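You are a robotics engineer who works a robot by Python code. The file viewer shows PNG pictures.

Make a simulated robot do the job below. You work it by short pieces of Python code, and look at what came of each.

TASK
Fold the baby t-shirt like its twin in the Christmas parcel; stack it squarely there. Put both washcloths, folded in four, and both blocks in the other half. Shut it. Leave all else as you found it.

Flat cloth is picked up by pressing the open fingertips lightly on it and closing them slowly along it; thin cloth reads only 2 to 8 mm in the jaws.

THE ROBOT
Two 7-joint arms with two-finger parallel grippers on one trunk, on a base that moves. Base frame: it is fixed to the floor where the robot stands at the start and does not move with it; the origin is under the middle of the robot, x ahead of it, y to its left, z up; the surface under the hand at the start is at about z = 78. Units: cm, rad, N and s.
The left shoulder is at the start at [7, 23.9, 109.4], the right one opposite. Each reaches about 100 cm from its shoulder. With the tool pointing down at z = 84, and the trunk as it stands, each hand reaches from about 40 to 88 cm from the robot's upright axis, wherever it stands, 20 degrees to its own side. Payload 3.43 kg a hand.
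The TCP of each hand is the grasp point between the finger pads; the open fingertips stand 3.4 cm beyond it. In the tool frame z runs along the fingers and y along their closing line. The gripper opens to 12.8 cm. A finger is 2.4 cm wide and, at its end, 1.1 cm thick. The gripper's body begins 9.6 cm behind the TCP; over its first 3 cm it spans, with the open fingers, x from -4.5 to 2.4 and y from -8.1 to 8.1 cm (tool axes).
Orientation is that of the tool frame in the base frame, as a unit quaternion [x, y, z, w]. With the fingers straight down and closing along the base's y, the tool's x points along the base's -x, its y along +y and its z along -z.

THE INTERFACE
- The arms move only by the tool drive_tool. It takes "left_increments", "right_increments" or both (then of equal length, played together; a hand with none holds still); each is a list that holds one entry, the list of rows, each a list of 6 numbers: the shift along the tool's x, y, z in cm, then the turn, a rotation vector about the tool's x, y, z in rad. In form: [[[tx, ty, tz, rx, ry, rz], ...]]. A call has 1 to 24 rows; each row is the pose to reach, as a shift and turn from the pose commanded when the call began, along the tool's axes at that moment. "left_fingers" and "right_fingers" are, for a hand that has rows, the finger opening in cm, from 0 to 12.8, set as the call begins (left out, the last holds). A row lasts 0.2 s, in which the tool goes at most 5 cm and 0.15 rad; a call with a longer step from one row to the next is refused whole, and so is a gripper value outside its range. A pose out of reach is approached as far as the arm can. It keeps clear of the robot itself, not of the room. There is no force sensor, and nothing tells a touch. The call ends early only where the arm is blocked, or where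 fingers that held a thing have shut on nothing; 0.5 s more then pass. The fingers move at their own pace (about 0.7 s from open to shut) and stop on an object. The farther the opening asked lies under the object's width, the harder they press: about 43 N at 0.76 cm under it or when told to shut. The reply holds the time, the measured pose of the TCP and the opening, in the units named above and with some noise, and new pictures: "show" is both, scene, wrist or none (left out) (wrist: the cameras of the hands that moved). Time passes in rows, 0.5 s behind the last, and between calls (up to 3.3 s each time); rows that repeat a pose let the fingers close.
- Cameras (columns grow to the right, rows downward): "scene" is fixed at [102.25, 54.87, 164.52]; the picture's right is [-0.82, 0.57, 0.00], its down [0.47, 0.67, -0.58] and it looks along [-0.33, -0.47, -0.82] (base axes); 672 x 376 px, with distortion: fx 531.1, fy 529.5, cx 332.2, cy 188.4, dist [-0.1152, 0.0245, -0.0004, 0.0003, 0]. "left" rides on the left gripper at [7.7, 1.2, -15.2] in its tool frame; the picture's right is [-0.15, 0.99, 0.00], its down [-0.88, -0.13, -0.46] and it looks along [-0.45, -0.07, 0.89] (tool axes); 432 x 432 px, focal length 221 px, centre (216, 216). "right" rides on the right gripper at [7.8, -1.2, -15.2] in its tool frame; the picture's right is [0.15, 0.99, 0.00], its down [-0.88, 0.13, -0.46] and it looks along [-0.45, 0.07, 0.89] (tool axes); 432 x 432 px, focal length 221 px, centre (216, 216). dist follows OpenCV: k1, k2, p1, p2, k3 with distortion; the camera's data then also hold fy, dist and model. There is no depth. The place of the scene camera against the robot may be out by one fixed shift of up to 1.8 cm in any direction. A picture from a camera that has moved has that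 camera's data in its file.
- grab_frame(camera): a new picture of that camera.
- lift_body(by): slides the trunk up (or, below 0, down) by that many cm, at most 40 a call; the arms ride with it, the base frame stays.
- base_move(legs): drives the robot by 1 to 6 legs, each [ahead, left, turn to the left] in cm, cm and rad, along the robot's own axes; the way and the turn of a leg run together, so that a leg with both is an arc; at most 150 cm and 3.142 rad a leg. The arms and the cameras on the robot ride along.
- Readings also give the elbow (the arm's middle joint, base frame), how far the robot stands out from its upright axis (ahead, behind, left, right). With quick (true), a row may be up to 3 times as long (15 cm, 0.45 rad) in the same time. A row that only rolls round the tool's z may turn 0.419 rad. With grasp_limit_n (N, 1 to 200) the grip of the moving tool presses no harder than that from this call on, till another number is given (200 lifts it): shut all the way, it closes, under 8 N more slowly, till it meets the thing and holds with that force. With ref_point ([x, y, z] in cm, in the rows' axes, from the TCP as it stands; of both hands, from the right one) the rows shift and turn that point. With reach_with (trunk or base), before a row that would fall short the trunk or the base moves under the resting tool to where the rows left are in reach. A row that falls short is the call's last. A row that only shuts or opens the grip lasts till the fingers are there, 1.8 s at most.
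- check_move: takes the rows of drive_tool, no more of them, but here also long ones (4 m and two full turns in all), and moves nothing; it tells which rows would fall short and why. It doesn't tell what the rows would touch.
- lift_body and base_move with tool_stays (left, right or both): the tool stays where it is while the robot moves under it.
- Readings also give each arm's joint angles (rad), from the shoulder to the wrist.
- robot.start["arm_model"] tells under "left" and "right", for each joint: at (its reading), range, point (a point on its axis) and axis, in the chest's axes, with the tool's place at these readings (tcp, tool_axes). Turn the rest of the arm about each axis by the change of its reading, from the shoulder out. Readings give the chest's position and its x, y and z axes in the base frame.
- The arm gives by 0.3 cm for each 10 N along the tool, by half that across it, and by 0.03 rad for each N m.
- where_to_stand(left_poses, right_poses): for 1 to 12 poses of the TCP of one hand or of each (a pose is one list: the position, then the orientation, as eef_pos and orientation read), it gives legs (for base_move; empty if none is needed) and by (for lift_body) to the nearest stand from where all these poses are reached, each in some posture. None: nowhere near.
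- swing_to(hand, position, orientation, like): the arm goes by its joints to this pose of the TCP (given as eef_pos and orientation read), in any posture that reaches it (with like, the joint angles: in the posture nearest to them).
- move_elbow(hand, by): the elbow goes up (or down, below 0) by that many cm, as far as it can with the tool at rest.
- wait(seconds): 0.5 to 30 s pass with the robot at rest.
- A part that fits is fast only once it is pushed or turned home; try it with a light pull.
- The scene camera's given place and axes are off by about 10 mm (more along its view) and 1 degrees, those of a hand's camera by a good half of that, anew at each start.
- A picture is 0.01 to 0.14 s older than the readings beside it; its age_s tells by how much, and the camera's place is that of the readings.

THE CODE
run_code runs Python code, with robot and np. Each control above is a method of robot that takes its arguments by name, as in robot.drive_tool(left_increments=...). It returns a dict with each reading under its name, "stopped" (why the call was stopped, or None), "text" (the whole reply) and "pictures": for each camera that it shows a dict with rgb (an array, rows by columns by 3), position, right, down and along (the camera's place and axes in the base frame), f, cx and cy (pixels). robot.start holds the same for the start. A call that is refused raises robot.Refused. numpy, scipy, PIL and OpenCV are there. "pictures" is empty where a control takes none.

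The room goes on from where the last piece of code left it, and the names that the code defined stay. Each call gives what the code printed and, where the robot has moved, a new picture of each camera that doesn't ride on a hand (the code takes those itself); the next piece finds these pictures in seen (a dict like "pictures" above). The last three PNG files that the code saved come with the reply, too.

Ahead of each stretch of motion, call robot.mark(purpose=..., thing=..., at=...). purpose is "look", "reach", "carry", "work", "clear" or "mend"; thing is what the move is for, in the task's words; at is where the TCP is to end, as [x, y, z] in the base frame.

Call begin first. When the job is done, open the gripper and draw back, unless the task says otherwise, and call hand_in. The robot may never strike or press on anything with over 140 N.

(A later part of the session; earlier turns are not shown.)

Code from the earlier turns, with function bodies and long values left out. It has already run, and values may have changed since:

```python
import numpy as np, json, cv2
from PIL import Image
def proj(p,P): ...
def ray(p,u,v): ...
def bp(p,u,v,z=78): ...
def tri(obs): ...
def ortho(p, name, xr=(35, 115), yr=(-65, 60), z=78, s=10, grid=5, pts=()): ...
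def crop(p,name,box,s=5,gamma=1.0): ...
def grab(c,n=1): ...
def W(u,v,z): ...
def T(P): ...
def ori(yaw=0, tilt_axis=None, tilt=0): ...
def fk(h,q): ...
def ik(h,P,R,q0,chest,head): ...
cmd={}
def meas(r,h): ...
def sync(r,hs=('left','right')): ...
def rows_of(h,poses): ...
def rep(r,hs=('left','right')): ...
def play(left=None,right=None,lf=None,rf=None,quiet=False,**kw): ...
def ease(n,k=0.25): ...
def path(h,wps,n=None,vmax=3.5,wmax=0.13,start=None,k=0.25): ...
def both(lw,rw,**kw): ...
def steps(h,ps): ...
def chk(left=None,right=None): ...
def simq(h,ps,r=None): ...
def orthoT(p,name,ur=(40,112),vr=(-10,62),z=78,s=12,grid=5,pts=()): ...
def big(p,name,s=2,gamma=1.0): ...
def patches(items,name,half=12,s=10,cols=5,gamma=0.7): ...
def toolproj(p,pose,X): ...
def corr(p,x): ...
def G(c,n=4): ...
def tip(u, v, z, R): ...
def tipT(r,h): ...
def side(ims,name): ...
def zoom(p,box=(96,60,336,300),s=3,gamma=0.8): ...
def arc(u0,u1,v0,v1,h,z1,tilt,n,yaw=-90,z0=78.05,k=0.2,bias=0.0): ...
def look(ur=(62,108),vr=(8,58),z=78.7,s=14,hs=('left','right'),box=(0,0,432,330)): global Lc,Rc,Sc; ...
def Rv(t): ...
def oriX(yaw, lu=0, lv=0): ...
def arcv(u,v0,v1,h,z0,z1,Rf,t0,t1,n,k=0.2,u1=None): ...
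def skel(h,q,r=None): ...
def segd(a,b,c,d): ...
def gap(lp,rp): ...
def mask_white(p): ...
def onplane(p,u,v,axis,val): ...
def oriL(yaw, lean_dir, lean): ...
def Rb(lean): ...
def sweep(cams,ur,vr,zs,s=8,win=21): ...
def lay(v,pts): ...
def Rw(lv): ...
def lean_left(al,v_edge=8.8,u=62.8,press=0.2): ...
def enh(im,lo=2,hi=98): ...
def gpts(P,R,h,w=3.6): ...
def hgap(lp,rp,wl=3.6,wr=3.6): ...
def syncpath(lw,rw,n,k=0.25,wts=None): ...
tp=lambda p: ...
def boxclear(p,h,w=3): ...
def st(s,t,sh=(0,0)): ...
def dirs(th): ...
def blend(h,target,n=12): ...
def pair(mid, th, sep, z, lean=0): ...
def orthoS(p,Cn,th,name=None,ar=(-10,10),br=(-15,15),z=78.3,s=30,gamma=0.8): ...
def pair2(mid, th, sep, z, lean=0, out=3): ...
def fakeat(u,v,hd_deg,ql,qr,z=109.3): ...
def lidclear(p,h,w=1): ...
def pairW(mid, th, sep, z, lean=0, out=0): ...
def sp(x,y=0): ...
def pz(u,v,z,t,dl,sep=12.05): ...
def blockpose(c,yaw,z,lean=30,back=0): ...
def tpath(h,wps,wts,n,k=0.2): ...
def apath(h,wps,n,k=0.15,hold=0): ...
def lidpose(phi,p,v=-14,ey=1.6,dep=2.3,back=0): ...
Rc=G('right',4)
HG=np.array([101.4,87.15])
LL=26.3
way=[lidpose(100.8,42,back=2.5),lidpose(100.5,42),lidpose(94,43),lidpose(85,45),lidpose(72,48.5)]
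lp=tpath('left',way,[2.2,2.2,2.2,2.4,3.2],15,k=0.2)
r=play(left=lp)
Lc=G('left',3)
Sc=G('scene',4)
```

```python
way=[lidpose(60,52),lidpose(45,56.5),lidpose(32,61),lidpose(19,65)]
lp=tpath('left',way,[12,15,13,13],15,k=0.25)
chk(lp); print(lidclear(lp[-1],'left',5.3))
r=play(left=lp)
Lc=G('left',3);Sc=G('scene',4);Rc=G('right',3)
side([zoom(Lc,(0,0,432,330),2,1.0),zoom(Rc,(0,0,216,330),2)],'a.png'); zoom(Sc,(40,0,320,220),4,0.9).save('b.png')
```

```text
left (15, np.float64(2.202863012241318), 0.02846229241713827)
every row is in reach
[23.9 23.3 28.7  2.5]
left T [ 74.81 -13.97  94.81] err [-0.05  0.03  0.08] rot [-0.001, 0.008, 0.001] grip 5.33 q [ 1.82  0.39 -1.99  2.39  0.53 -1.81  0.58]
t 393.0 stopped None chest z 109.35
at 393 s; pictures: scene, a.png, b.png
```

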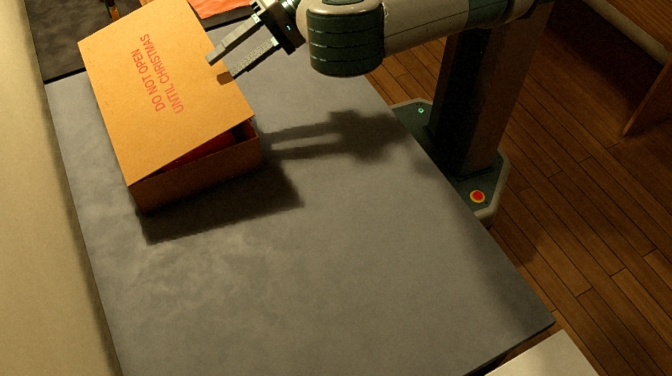

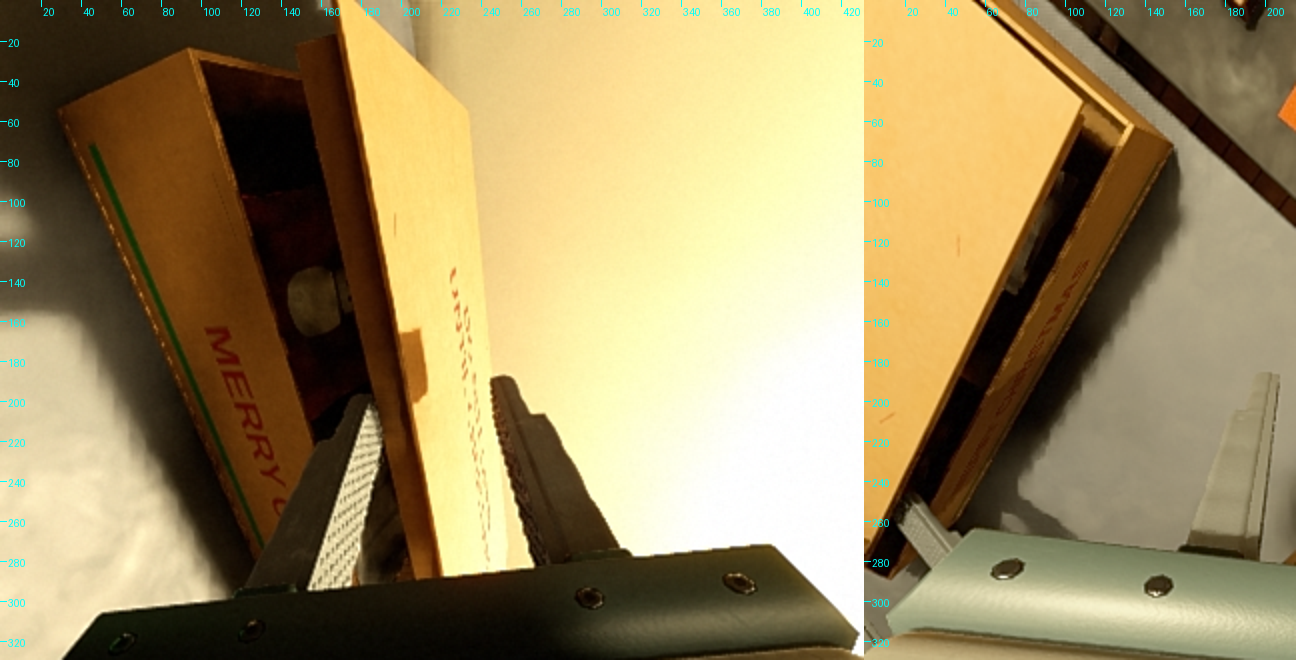

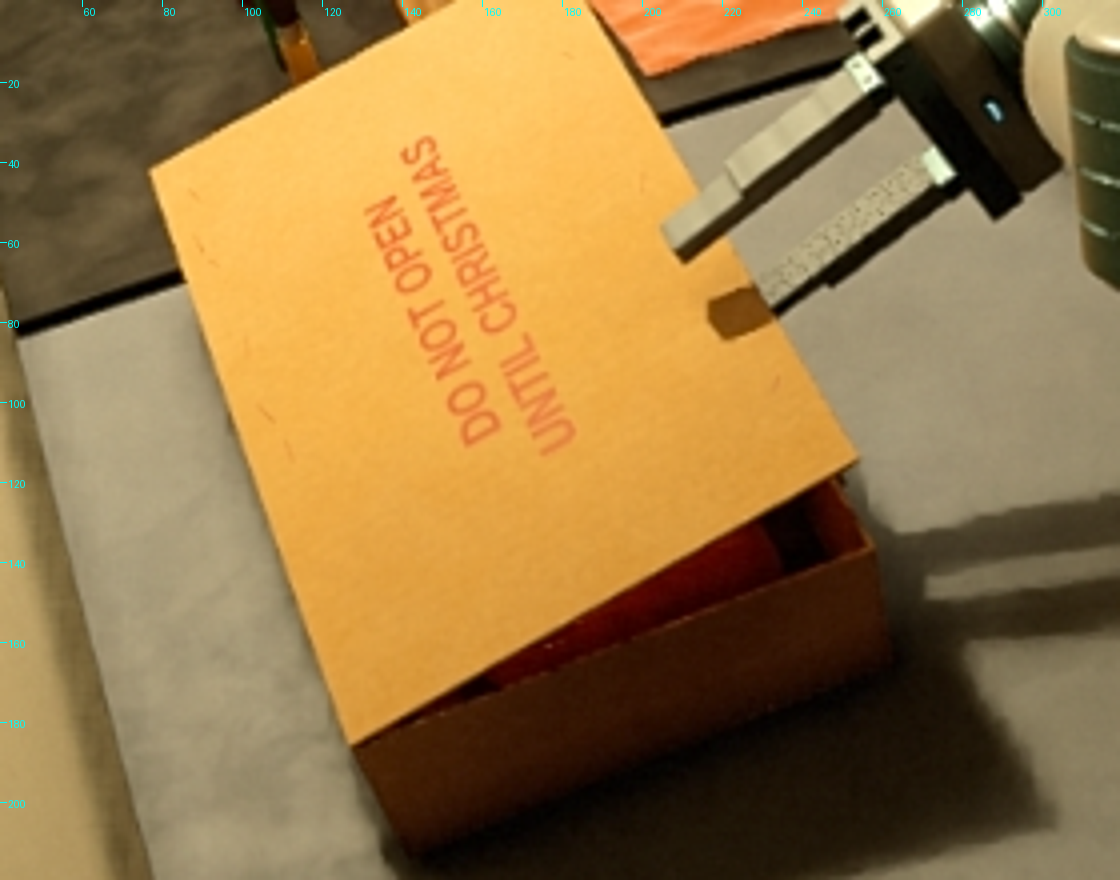

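```python
t0=tp(cmd['left']); print(t0)
way=[tip(t0[0]-0.1,-14,t0[2]-1.6,Rb(66)),tip(t0[0]-1.1,-14,t0[2]-1.75,Rb(66)),tip(t0[0]-2.3,-14,t0[2]-1.75,Rb(66))]
lp=tpath('left',way,[1.8,1.4,1.2],8,k=0.25)
print([lidclear(p,'left',5.3)[3] for p in lp])
r=play(left=lp)
Lc=G('left',3);Sc=G('scene',4);Rc=G('right',3)
side([zoom(Lc,(0,0,432,330),2,1.0),zoom(Rc,(0,0,216,330),2)],'a.png'); zoom(Sc,(40,0,320,220),4,0.9).save('b.png')
```

```text
[ 77.94 -14.    93.29]
[np.float64(2.2), np.float64(1.5), np.float64(1.0), np.float64(0.7), np.float64(0.9), np.float64(1.4), np.float64(1.9), np.float64(2.1)]
left T [ 72.5  -13.97  93.04] err [-0.03  0.03  0.12] rot [0.0, -0.002, 0.002] grip 5.33 q [ 1.77  0.35 -2.03  2.44  0.47 -1.91  0.64]
t 395.0 stopped None chest z 109.42
at 395 s; pictures: scene, a.png, b.png
```

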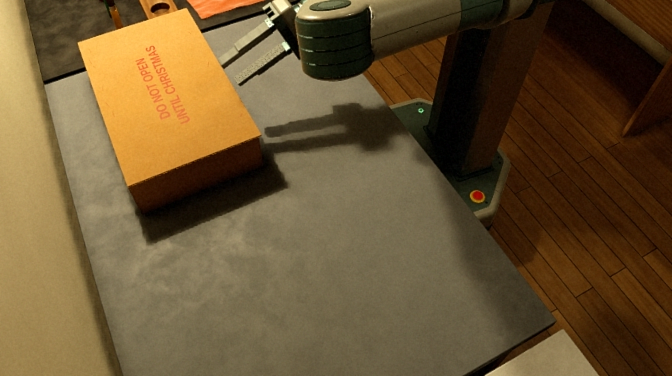

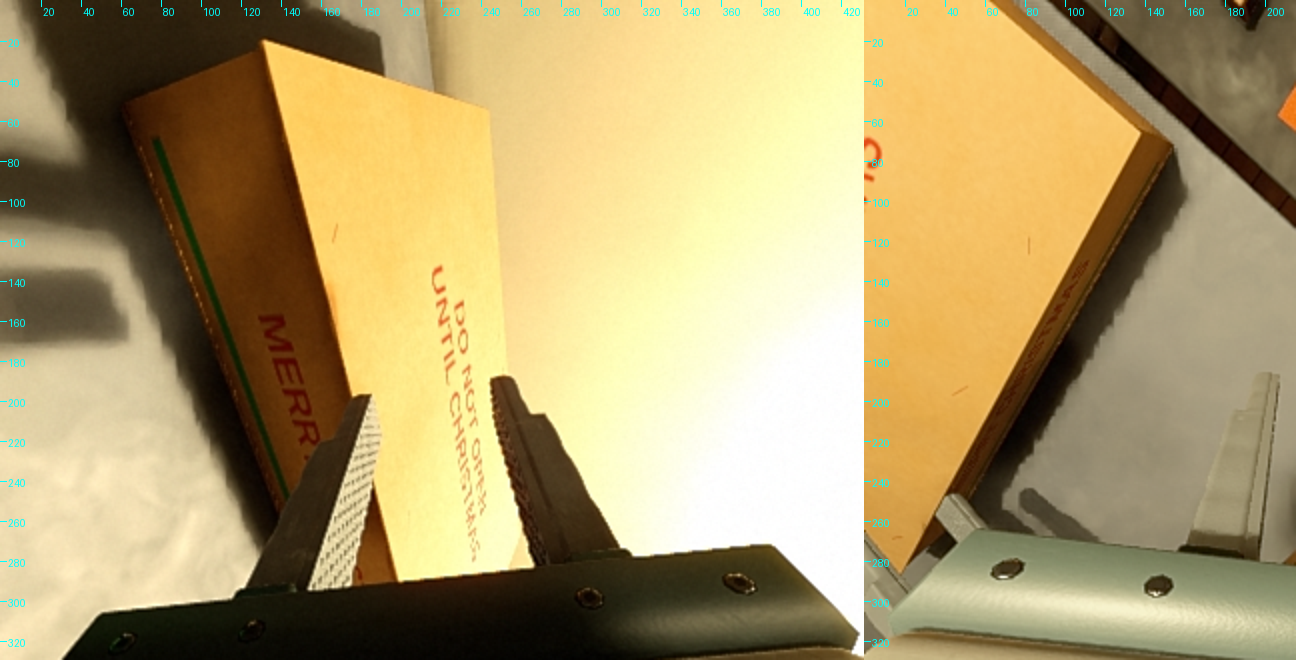

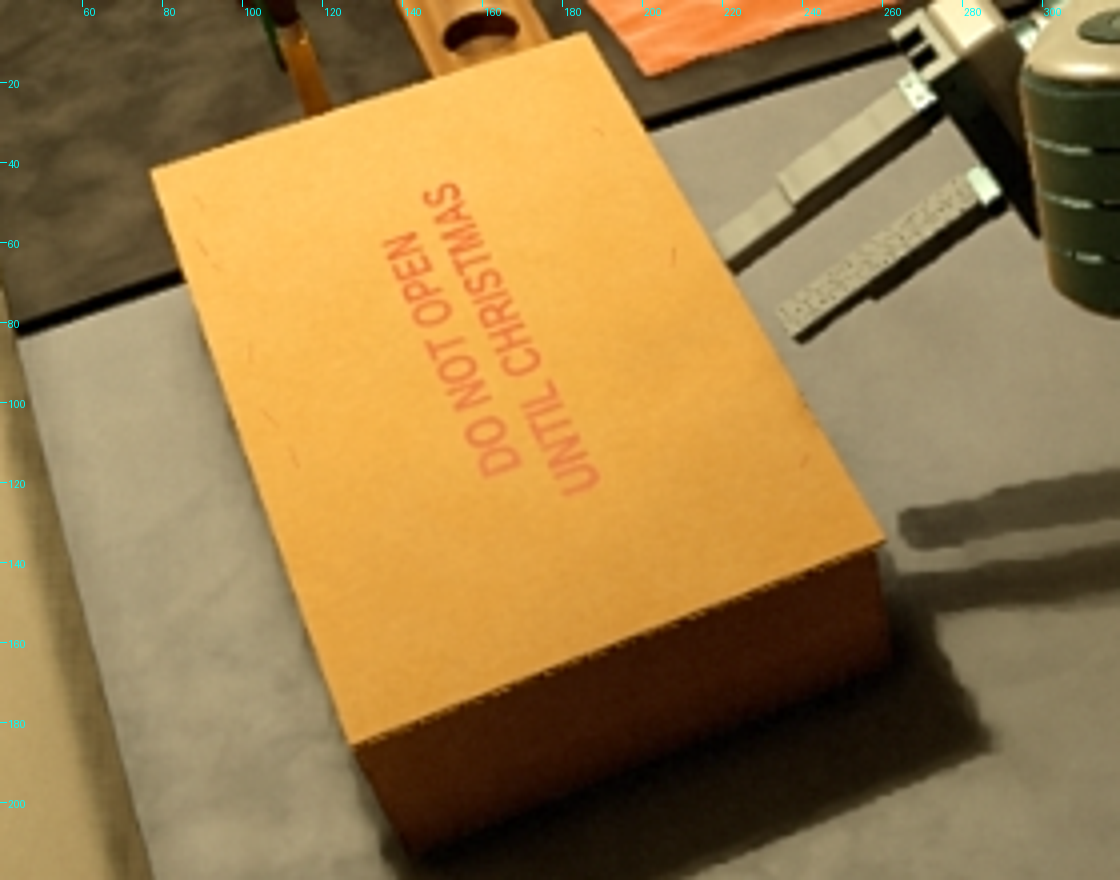

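```python
Lc=G('left',8);Sc=G('scene',8);Rc=G('right',8)
X,e=tri([(Lc,130,19.8),(Sc,260.5,134.3)]); print('front left',T(X),e)
X,e=tri([(Rc,138.5,65),(Sc,186,7.3)]); print('front right',T(X),e)
X,e=tri([(Lc,243.5,54.5),(Sc,127.5,185.3)]); print('back left',T(X),e)
zoom(Lc,(50,5,200,125),7,0.7).save('a.png'); zoom(Sc,(115,115,275,215),7,0.55).save('b.png')
```

```text
front left [75.    0.53 87.27] [array([-0.3, -0.3]), array([-0.1, -0.1])]
front right [ 75.45 -45.41  87.46] [array([0.8, 1.2]), array([-0.5, -0.1])]
back left [101.27   0.86  87.37] [array([-0.1, -0.1]), array([-0.1, -0.1])]
at 395 s; pictures: a.png, b.png
```

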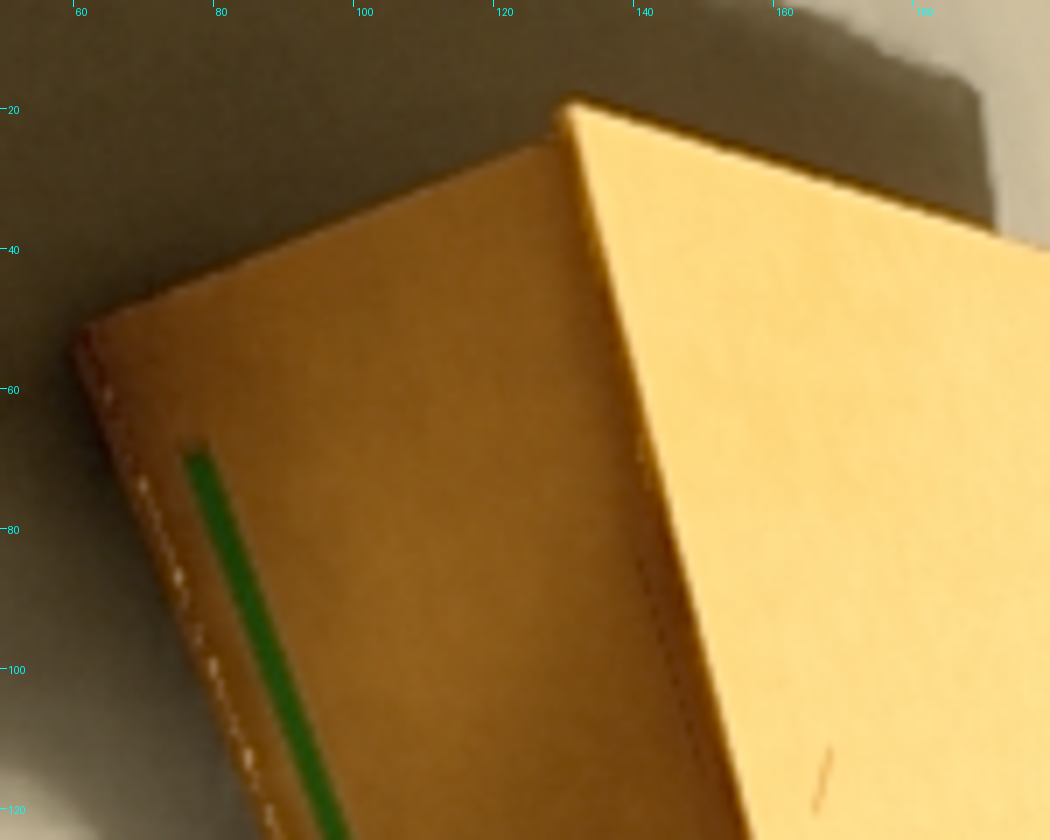

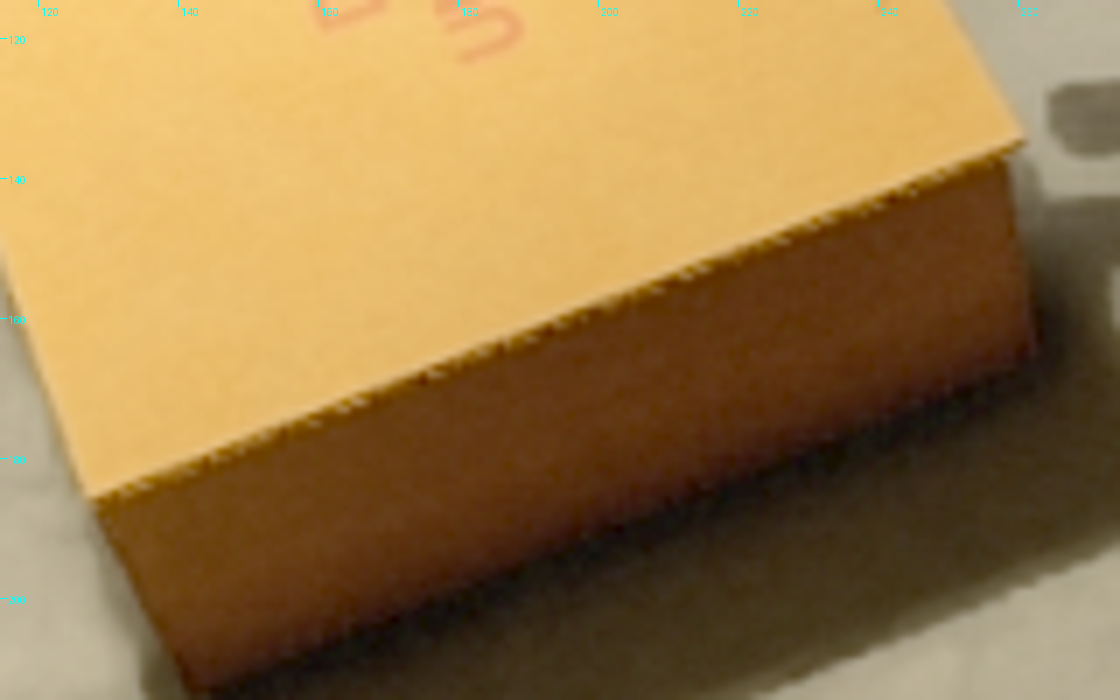

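```python
lw=[tip(72,-12.5,94.5,Rb(54)),tip(65,-4,98.5,Rb(25)),tip(60,4,100,Rb(0))]
lp=tpath('left',lw,[2.2,4.2,3.8],14,k=0.25)
rp=path('right',[tip(58.5,-42,99.5,ori(-238))],n=14)
chk(lp,rp); print(hgap(lp[::3],rp[::3],9,9),np.round(gap(lp,rp).min(),1),min(boxclear(p,'left',9) for p in lp[:6]))
```

```text
left (14, np.float64(2.8779802900739297), 0.11706766275281709)
right (14, np.float64(0.2730798596822685), 0.0005638996800658089)
every row is in reach
[16.5 17.1 22.6 28.8 33.1] 30.1 2.3
at 395 s; pictures: scene
```

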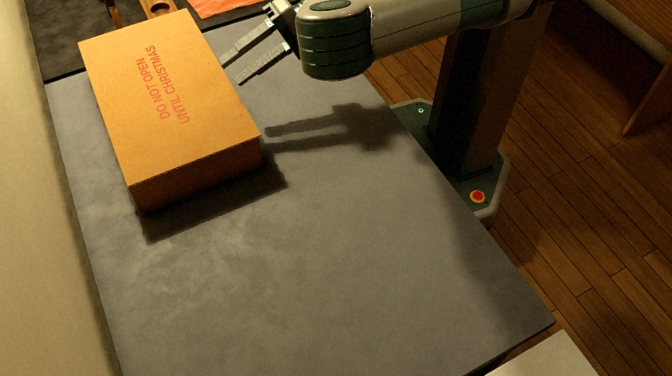

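```python
robot.mark(purpose='clear',thing='parcel',at=[float(x) for x in lp[-1][0]])
r=play(lp,rp,lf=9,rf=9,grasp_limit_n=200)
Lc=G('left',3);Rc=G('right',3)
side([zoom(c,(0,0,432,330),2) for c in (Lc,Rc)],'a.png')
side([Image.fromarray(robot.start['pictures']['scene']['rgb']),Image.fromarray(G('scene',3)['rgb'].astype(np.uint8))],'b.png')
```

```text
left T [ 60.02   4.01 103.41] err [0.02 0.01 0.01] rot [-0.0, 0.003, -0.004] grip 9.03 q [ 2.11  0.97 -1.67  2.24  2.02 -1.65 -0.19]
right T [ 58.52 -42.08 102.9 ] err [ 0.02 -0.08  0.  ] rot [-0.001, 0.003, -0.004] grip 8.99 q [ 2.18  0.77 -1.82  2.15 -1.11  1.5   2.22]
t 399.2 stopped None chest z 109.36
at 399 s; pictures: scene, a.png, b.png
```

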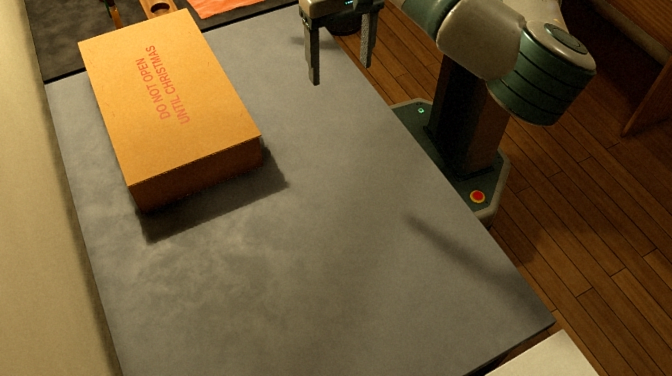

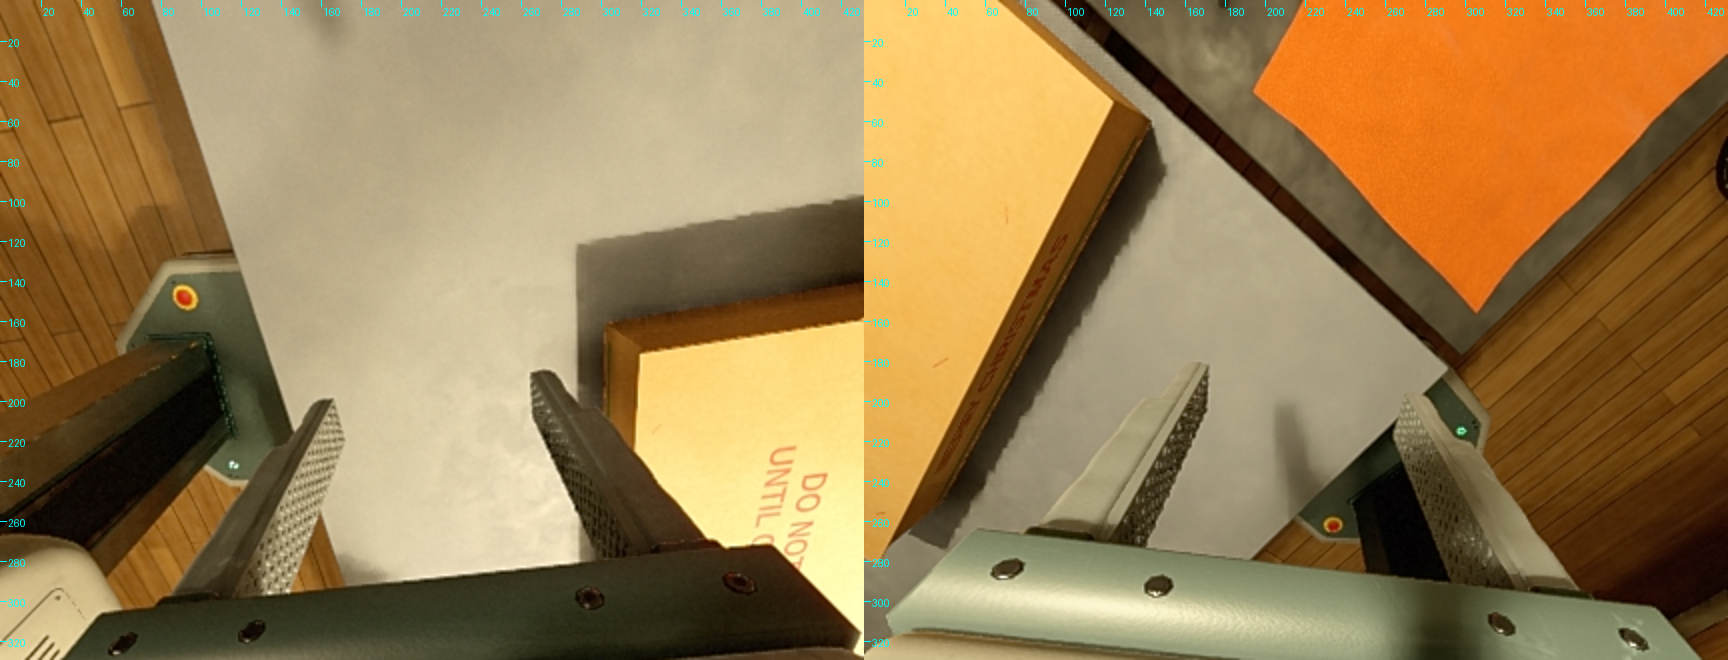

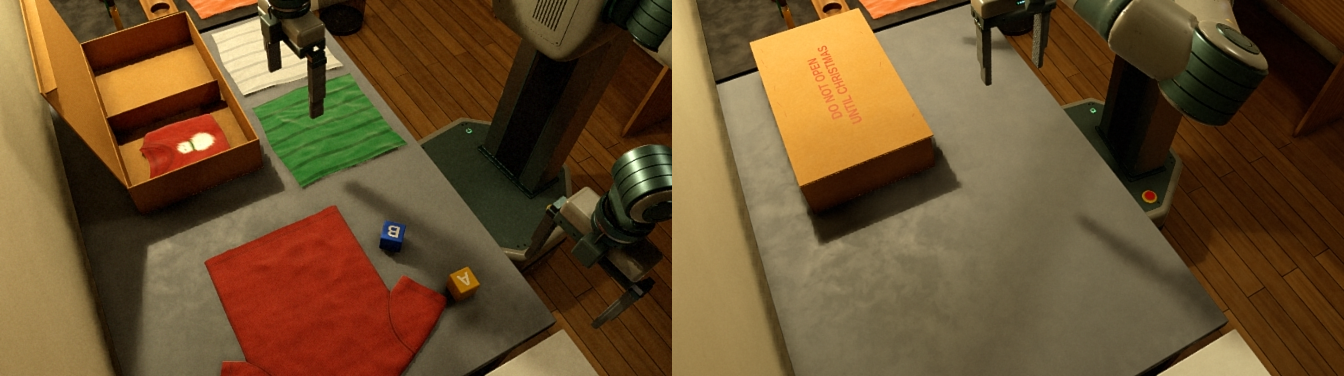

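Request:
hand_in()

```text
Handed in.
```

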